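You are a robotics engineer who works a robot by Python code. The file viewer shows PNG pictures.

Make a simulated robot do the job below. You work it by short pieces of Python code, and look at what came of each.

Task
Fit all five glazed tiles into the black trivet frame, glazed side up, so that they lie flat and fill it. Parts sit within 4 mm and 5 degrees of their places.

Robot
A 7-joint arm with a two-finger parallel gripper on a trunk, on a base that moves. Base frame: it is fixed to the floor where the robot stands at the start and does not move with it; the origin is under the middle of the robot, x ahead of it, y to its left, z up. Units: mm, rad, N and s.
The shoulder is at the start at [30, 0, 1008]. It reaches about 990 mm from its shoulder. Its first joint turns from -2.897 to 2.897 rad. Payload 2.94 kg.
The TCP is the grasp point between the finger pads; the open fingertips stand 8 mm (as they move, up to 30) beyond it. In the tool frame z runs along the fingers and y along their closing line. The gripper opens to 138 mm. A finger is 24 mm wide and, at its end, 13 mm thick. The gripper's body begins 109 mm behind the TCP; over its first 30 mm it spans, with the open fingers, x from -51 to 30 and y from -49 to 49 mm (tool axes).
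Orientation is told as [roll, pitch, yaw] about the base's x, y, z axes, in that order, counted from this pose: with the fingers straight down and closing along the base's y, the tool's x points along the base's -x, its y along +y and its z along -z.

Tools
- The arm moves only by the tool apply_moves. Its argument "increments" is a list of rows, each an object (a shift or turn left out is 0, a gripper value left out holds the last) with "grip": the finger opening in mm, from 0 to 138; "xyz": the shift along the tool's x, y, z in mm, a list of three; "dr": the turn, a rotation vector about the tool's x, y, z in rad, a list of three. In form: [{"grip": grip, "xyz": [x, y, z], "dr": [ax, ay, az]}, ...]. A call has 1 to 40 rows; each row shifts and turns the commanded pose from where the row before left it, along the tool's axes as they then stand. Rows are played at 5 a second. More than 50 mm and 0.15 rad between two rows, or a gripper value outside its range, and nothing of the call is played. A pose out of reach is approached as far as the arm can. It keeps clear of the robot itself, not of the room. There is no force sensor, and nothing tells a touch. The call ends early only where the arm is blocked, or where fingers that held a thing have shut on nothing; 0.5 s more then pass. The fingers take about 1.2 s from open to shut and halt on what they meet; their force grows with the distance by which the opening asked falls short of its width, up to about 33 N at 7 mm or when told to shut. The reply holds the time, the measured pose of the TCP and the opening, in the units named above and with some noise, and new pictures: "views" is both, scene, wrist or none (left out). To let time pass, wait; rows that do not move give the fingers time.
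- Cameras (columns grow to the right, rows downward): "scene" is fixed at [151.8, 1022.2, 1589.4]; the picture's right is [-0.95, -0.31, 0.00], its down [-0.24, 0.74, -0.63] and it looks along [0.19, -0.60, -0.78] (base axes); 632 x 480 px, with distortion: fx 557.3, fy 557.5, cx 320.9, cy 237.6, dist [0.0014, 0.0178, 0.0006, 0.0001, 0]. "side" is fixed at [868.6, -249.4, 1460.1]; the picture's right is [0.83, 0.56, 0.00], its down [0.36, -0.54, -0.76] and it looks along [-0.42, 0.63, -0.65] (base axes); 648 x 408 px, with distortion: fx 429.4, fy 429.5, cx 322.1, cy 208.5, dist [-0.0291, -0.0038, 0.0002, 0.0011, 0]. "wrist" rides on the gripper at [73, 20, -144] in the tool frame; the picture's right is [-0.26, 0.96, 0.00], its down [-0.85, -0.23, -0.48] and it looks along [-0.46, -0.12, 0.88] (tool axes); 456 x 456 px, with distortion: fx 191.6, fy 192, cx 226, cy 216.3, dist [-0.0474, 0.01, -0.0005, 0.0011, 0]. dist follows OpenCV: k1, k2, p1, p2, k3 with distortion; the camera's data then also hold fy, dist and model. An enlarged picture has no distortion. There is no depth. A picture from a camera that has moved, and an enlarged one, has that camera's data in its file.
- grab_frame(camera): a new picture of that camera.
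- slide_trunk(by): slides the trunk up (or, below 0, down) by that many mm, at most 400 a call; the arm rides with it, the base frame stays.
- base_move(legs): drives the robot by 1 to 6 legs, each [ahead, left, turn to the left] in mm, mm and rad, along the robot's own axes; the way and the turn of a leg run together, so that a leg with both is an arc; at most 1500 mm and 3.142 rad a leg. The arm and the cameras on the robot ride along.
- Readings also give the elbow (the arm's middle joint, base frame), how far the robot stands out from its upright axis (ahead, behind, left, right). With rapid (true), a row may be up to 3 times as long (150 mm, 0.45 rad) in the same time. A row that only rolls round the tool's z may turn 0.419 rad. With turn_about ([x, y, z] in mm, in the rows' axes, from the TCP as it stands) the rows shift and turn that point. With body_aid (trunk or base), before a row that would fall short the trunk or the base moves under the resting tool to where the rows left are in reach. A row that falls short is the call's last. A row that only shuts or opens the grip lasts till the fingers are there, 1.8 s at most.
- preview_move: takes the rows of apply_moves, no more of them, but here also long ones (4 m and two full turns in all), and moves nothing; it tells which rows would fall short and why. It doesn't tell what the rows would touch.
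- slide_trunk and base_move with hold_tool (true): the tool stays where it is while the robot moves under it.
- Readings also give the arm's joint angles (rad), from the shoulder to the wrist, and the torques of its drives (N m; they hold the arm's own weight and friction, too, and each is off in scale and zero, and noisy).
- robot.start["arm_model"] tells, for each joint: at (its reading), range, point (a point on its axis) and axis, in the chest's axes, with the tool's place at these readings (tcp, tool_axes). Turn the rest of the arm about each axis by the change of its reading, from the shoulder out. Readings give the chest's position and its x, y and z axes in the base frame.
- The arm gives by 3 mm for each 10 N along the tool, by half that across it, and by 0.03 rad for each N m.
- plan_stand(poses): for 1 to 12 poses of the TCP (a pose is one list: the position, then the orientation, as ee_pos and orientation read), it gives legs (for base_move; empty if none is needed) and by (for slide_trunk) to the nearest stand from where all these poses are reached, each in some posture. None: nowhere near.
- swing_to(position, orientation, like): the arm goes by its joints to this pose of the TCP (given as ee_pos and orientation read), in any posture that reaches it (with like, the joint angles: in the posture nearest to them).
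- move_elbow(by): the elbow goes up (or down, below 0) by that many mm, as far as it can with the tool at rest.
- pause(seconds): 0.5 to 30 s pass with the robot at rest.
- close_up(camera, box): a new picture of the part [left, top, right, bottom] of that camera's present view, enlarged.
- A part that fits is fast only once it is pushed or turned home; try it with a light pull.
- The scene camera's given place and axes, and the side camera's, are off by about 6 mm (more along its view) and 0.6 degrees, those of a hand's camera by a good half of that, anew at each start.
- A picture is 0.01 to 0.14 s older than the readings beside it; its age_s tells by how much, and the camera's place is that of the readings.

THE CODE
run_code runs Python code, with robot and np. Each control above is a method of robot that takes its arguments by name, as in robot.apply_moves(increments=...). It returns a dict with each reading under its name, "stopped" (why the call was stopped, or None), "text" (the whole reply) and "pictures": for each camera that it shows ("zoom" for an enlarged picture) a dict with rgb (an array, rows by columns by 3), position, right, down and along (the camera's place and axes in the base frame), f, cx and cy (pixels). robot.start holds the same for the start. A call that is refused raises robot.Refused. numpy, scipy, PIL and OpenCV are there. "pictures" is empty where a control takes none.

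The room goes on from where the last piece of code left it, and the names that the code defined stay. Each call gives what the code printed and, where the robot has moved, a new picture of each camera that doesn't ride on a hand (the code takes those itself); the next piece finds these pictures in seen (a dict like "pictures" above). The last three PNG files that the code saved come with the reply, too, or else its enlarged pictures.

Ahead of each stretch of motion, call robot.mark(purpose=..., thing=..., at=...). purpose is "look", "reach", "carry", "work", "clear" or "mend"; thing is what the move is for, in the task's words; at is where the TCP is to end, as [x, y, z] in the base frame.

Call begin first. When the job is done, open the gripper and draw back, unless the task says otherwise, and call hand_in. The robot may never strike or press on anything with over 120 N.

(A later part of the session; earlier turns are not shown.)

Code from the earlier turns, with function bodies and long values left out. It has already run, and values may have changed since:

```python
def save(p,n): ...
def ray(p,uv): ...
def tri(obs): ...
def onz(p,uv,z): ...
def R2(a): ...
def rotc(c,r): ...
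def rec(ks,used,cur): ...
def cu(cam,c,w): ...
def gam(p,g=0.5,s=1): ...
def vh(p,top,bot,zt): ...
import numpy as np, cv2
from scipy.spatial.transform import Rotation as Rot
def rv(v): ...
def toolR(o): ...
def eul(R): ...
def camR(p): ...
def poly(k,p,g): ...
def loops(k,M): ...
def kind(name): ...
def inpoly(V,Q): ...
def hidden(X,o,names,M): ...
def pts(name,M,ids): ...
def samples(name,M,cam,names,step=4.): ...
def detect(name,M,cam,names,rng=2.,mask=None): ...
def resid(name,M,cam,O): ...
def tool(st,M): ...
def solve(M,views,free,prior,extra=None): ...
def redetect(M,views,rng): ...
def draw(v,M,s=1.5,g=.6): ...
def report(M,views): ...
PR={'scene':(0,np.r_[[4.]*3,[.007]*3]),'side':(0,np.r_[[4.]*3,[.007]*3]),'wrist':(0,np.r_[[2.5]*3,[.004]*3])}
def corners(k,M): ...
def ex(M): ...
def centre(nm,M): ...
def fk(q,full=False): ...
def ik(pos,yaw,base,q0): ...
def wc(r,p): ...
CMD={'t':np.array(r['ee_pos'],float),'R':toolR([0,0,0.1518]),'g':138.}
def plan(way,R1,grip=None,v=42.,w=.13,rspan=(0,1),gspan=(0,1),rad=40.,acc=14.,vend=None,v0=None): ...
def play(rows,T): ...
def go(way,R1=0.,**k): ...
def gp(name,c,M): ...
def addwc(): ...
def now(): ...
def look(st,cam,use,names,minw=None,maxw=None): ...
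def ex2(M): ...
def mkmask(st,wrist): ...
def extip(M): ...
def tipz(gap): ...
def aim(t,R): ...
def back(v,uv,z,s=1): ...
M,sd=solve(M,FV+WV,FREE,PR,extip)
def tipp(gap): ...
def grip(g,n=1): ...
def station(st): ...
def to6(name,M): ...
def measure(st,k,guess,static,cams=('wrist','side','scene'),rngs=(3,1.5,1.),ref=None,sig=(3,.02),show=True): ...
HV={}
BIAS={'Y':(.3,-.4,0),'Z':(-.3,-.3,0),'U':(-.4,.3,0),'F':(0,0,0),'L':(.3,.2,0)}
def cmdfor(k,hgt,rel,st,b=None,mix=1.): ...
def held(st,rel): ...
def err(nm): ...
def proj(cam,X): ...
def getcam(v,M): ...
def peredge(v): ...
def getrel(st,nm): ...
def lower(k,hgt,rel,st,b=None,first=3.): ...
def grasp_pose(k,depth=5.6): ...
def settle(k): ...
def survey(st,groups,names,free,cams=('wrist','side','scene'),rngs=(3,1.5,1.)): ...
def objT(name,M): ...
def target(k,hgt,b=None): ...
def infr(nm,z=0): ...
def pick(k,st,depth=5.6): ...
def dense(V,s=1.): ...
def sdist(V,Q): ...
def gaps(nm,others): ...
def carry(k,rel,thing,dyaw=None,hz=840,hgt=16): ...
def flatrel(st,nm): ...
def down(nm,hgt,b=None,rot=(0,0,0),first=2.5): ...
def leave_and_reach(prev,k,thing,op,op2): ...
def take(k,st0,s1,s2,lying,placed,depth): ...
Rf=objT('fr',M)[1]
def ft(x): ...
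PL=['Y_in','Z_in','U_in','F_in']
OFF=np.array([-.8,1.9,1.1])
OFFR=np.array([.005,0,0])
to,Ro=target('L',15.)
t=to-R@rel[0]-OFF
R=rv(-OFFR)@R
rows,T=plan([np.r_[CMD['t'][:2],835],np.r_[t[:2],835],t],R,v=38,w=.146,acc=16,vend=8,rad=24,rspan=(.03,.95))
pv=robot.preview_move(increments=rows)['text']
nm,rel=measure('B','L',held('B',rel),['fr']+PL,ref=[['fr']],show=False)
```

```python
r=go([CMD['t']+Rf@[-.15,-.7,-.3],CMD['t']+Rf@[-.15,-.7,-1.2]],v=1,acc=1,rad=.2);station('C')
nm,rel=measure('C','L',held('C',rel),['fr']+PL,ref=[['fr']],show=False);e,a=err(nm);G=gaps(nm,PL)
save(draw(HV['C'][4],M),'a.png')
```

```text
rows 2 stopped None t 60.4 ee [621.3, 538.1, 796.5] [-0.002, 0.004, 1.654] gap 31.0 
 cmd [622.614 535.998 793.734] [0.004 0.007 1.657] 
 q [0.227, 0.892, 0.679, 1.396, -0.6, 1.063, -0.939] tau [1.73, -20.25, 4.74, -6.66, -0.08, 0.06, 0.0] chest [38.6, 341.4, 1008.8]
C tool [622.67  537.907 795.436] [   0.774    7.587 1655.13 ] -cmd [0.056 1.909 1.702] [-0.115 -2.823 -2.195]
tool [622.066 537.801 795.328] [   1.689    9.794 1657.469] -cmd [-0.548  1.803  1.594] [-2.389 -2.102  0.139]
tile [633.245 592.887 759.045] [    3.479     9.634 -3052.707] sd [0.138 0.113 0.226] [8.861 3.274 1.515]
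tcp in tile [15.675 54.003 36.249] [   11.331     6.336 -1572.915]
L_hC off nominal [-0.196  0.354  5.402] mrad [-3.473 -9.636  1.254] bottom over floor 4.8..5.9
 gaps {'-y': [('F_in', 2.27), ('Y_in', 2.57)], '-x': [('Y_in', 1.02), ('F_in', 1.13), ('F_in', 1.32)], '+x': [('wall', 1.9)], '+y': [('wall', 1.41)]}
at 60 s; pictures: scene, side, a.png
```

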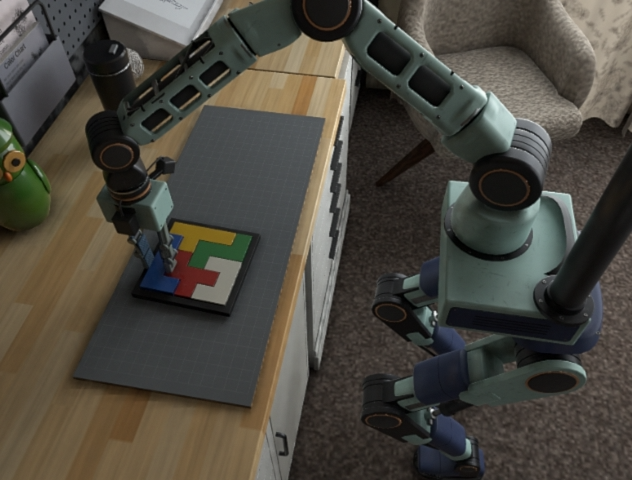

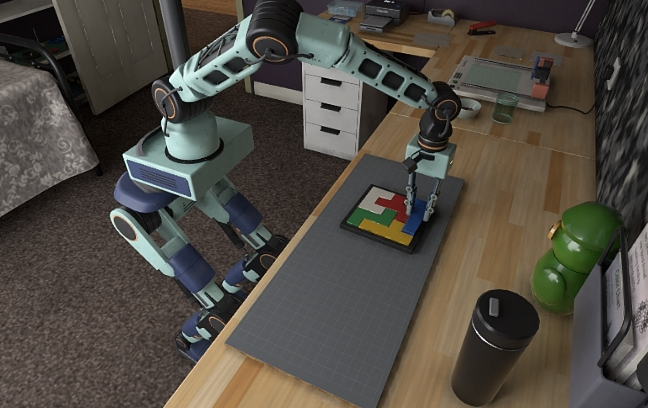

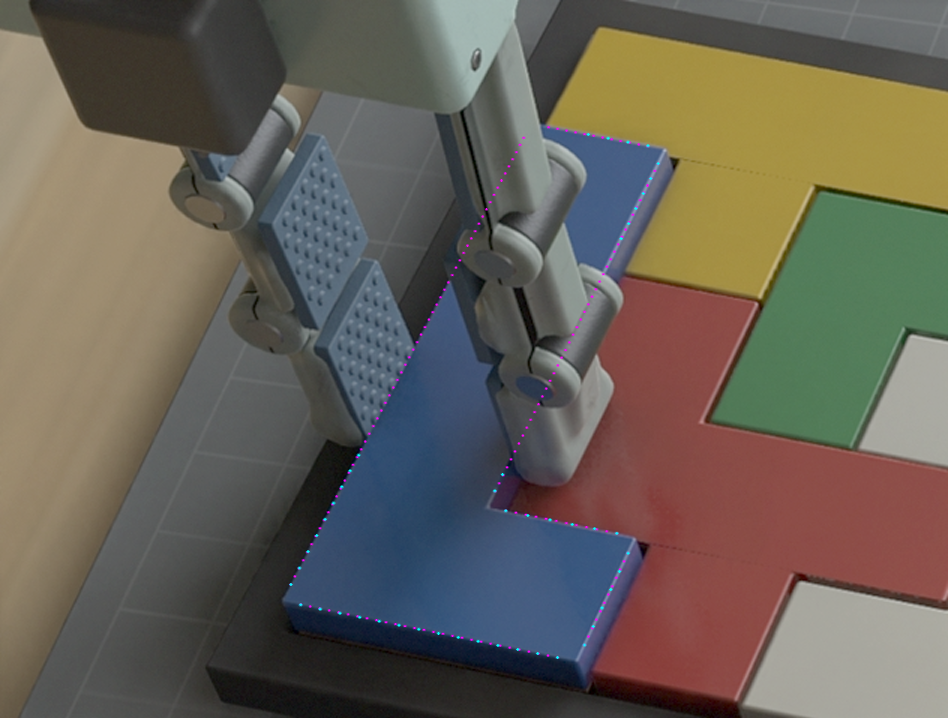

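```python
end=CMD['t']+[-30,0,150]
robot.mark(purpose='clear',thing='blue tile',at=end.tolist())
r=grip(46);station('D');settle('L')
nm,_=measure('D','L',to6('L_in',M),['fr']+PL,ref=[['fr']]);e,a=err(nm)
if abs(e[2])<.8 and abs(a).max()<.03:
    r=go([CMD['t']+[0,0,50],end],grip=90,gspan=(.15,1),v=36,acc=12);station('E');settle('L')
    PL.append('L_in')
    V=[look('E',c,['fr']+PL,['fr']+PL) for c in('wrist','side','scene')]
    for v,n,s in zip(V,'abc',(2,1.5,1.5)):save(gam(v['p'],.7,s),n+'.png')
else: save(draw(HV['D'][2],M),'a.png');save(draw(HV['D'][4],M),'b.png')
```

```text
rows 1 stopped None t 61.2 ee [621.3, 537.8, 796.7] [-0.002, 0.004, 1.654] gap 46.6 
 cmd [622.614 535.998 793.734] [0.004 0.007 1.657] 
 q [0.227, 0.892, 0.679, 1.396, -0.6, 1.063, -0.939] tau [0.86, -19.0, 4.95, -6.66, -0.04, 0.1, 0.03] chest [38.5, 341.3, 1008.8]
D tool [622.728 537.652 795.564] [   0.459    7.284 1654.914] -cmd [0.114 1.654 1.83 ] [ 0.214 -3.111 -2.41 ]
wrist D L_hD 0: n59 -0.14~0.14 | 1: n1 -0.28~0.28
wrist D fr 0: n136 0.01~0.05
side D L_hD 0: n31 -0.06~0.06 | 1: n22 -0.13~0.13
side D fr 0: n112 0.05~0.06 | 1: n71 -0.12~0.12 | 2: n74 0.03~0.08
scene D L_hD 0: n28 0.05~0.07 | 1: n27 -0.01~0.03
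scene D fr 0: n94 0.15~0.15 | 1: n90 0.06~0.06 | 2: n90 -0.18~0.18
tool [622.221 537.514 795.582] [   1.898    9.522 1657.231] -cmd [-0.393  1.516  1.849] [-2.136 -1.87  -0.101]
tile [633.116 592.37  753.412] [    0.094     0.276 -3057.39 ] sd [0.111 0.103 0.186] [7.845 4.444 1.438]
tcp in tile [15.458 53.749 42.17 ] [    2.174     9.428 -1568.562]
L_hD off nominal [-0.624 -0.045 -0.205] mrad [-0.094 -0.275 -3.412] bottom over floor -0.2..-0.2
rows 7 stopped None t 63.1 ee [592.8, 536.7, 944.6] [0.001, 0.005, 1.655] gap 89.4 
 cmd [592.614 535.998 943.734] [0.004 0.007 1.657] 
 q [0.291, 0.665, 0.794, 1.358, -0.476, 1.316, -0.988] tau [0.36, -17.23, 4.11, -7.8, 0.04, 0.12, 0.02] chest [38.6, 341.3, 1008.5]
E tool [592.53  536.919 944.12 ] [   2.323    7.387 1655.331] -cmd [-0.084  0.921  0.386] [-0.047 -1.262 -2.006]
at 63 s; pictures: scene, side, a.png, b.png, c.png
```

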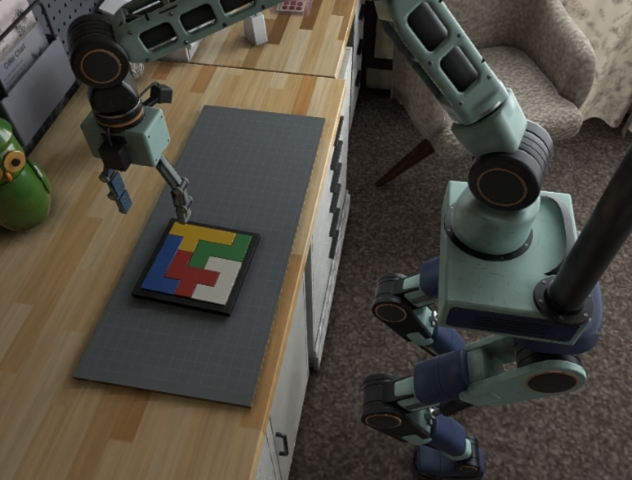

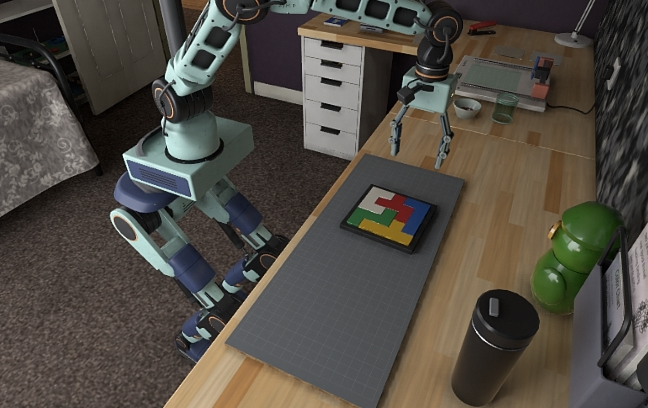

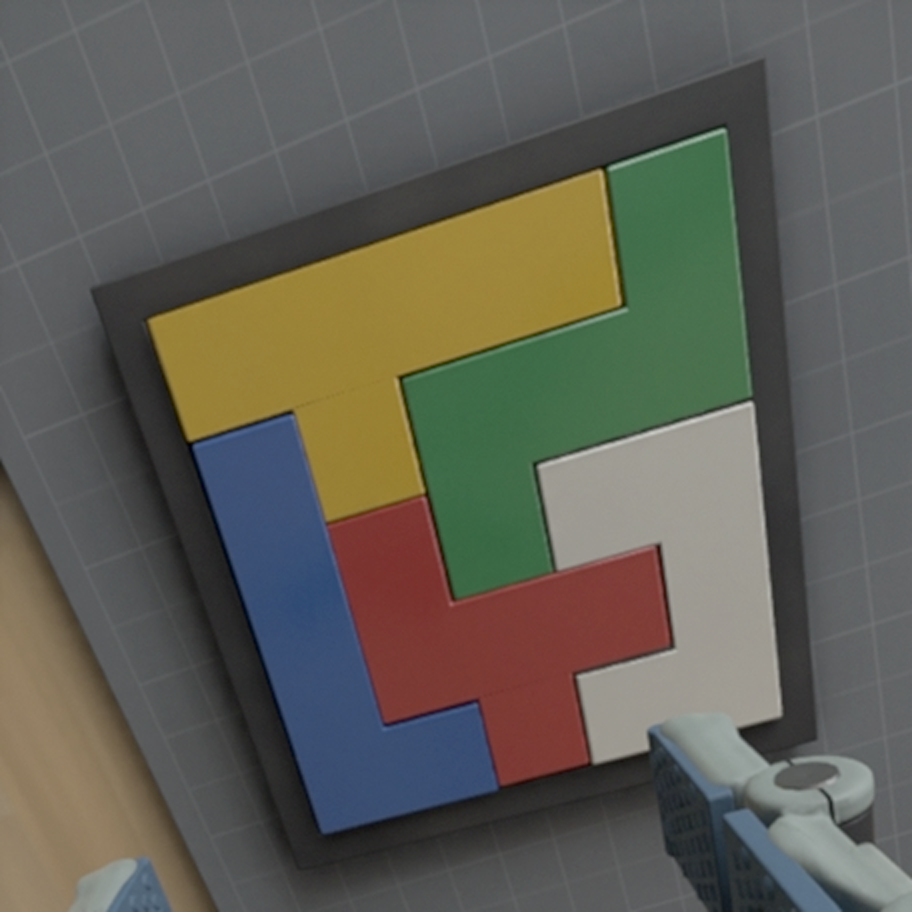

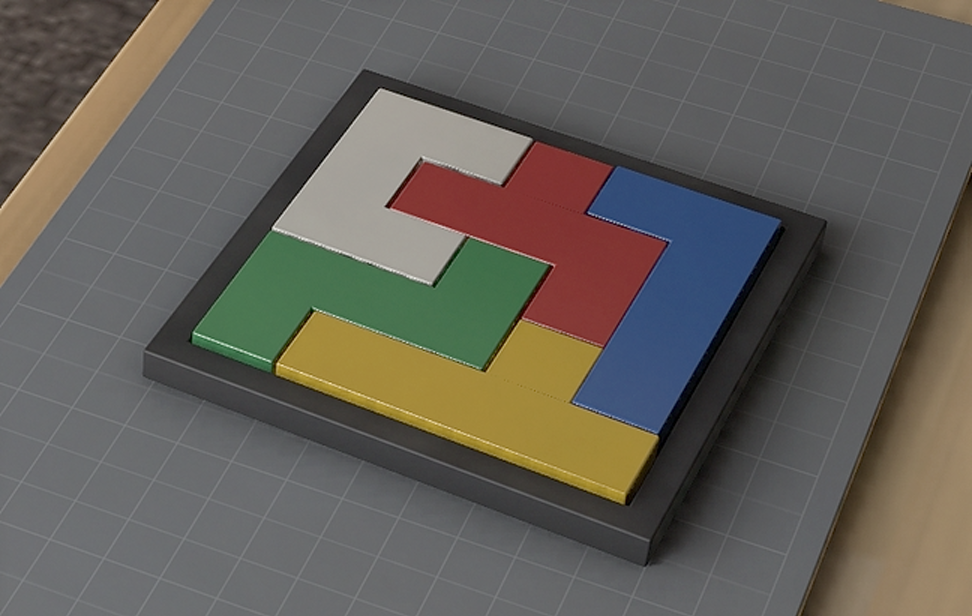

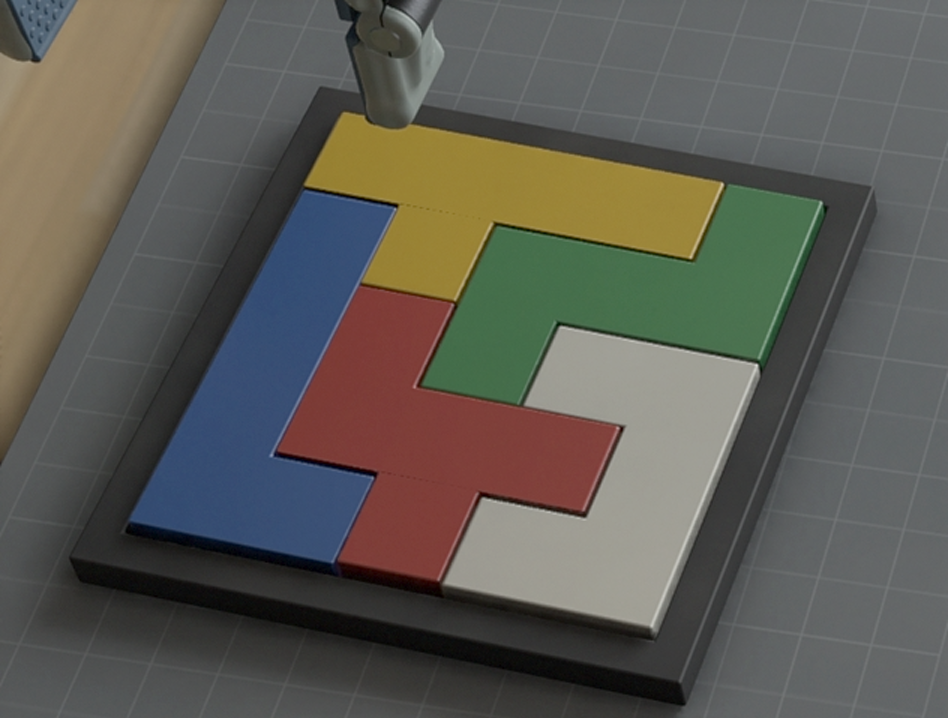

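```python
P=dict(PR);f0=M['fr'].copy()
for n in PL:M[n]=to6(n,M);P[n]=(M[n].copy(),np.r_[[3.]*3,[.05]*3])
for rng in(1.,.7):
    redetect(M,V,rng);m,sd=solve(M,V,PL+['fr','e_E'],P);M.update(m)
for n in PL:err(n)
print('frame moved',M['fr']-f0)
```

```text
Y_in off nominal [-0.36  -1.059 -0.06 ] mrad [-5.374  0.584 -3.608] bottom over floor -0.3..0.1
Z_in off nominal [-0.564 -0.084 -0.094] mrad [-9.629  4.292 -8.55 ] bottom over floor -0.7..0.6
U_in off nominal [-0.976 -0.323 -0.   ] mrad [-2.882  4.255 -2.593] bottom over floor -0.3..0.3
F_in off nominal [-0.005 -1.069 -0.141] mrad [-3.1   15.118 -2.606] bottom over floor -0.8..0.7
L_in off nominal [-0.713 -0.12  -0.248] mrad [ 2.829  2.42  -3.545] bottom over floor -0.5..0.0
frame moved [ 0.086  0.095 -0.   ]
at 63 s; pictures: none, as the robot has not moved
```

Request:
hand_in()

```text
Handed in.
```

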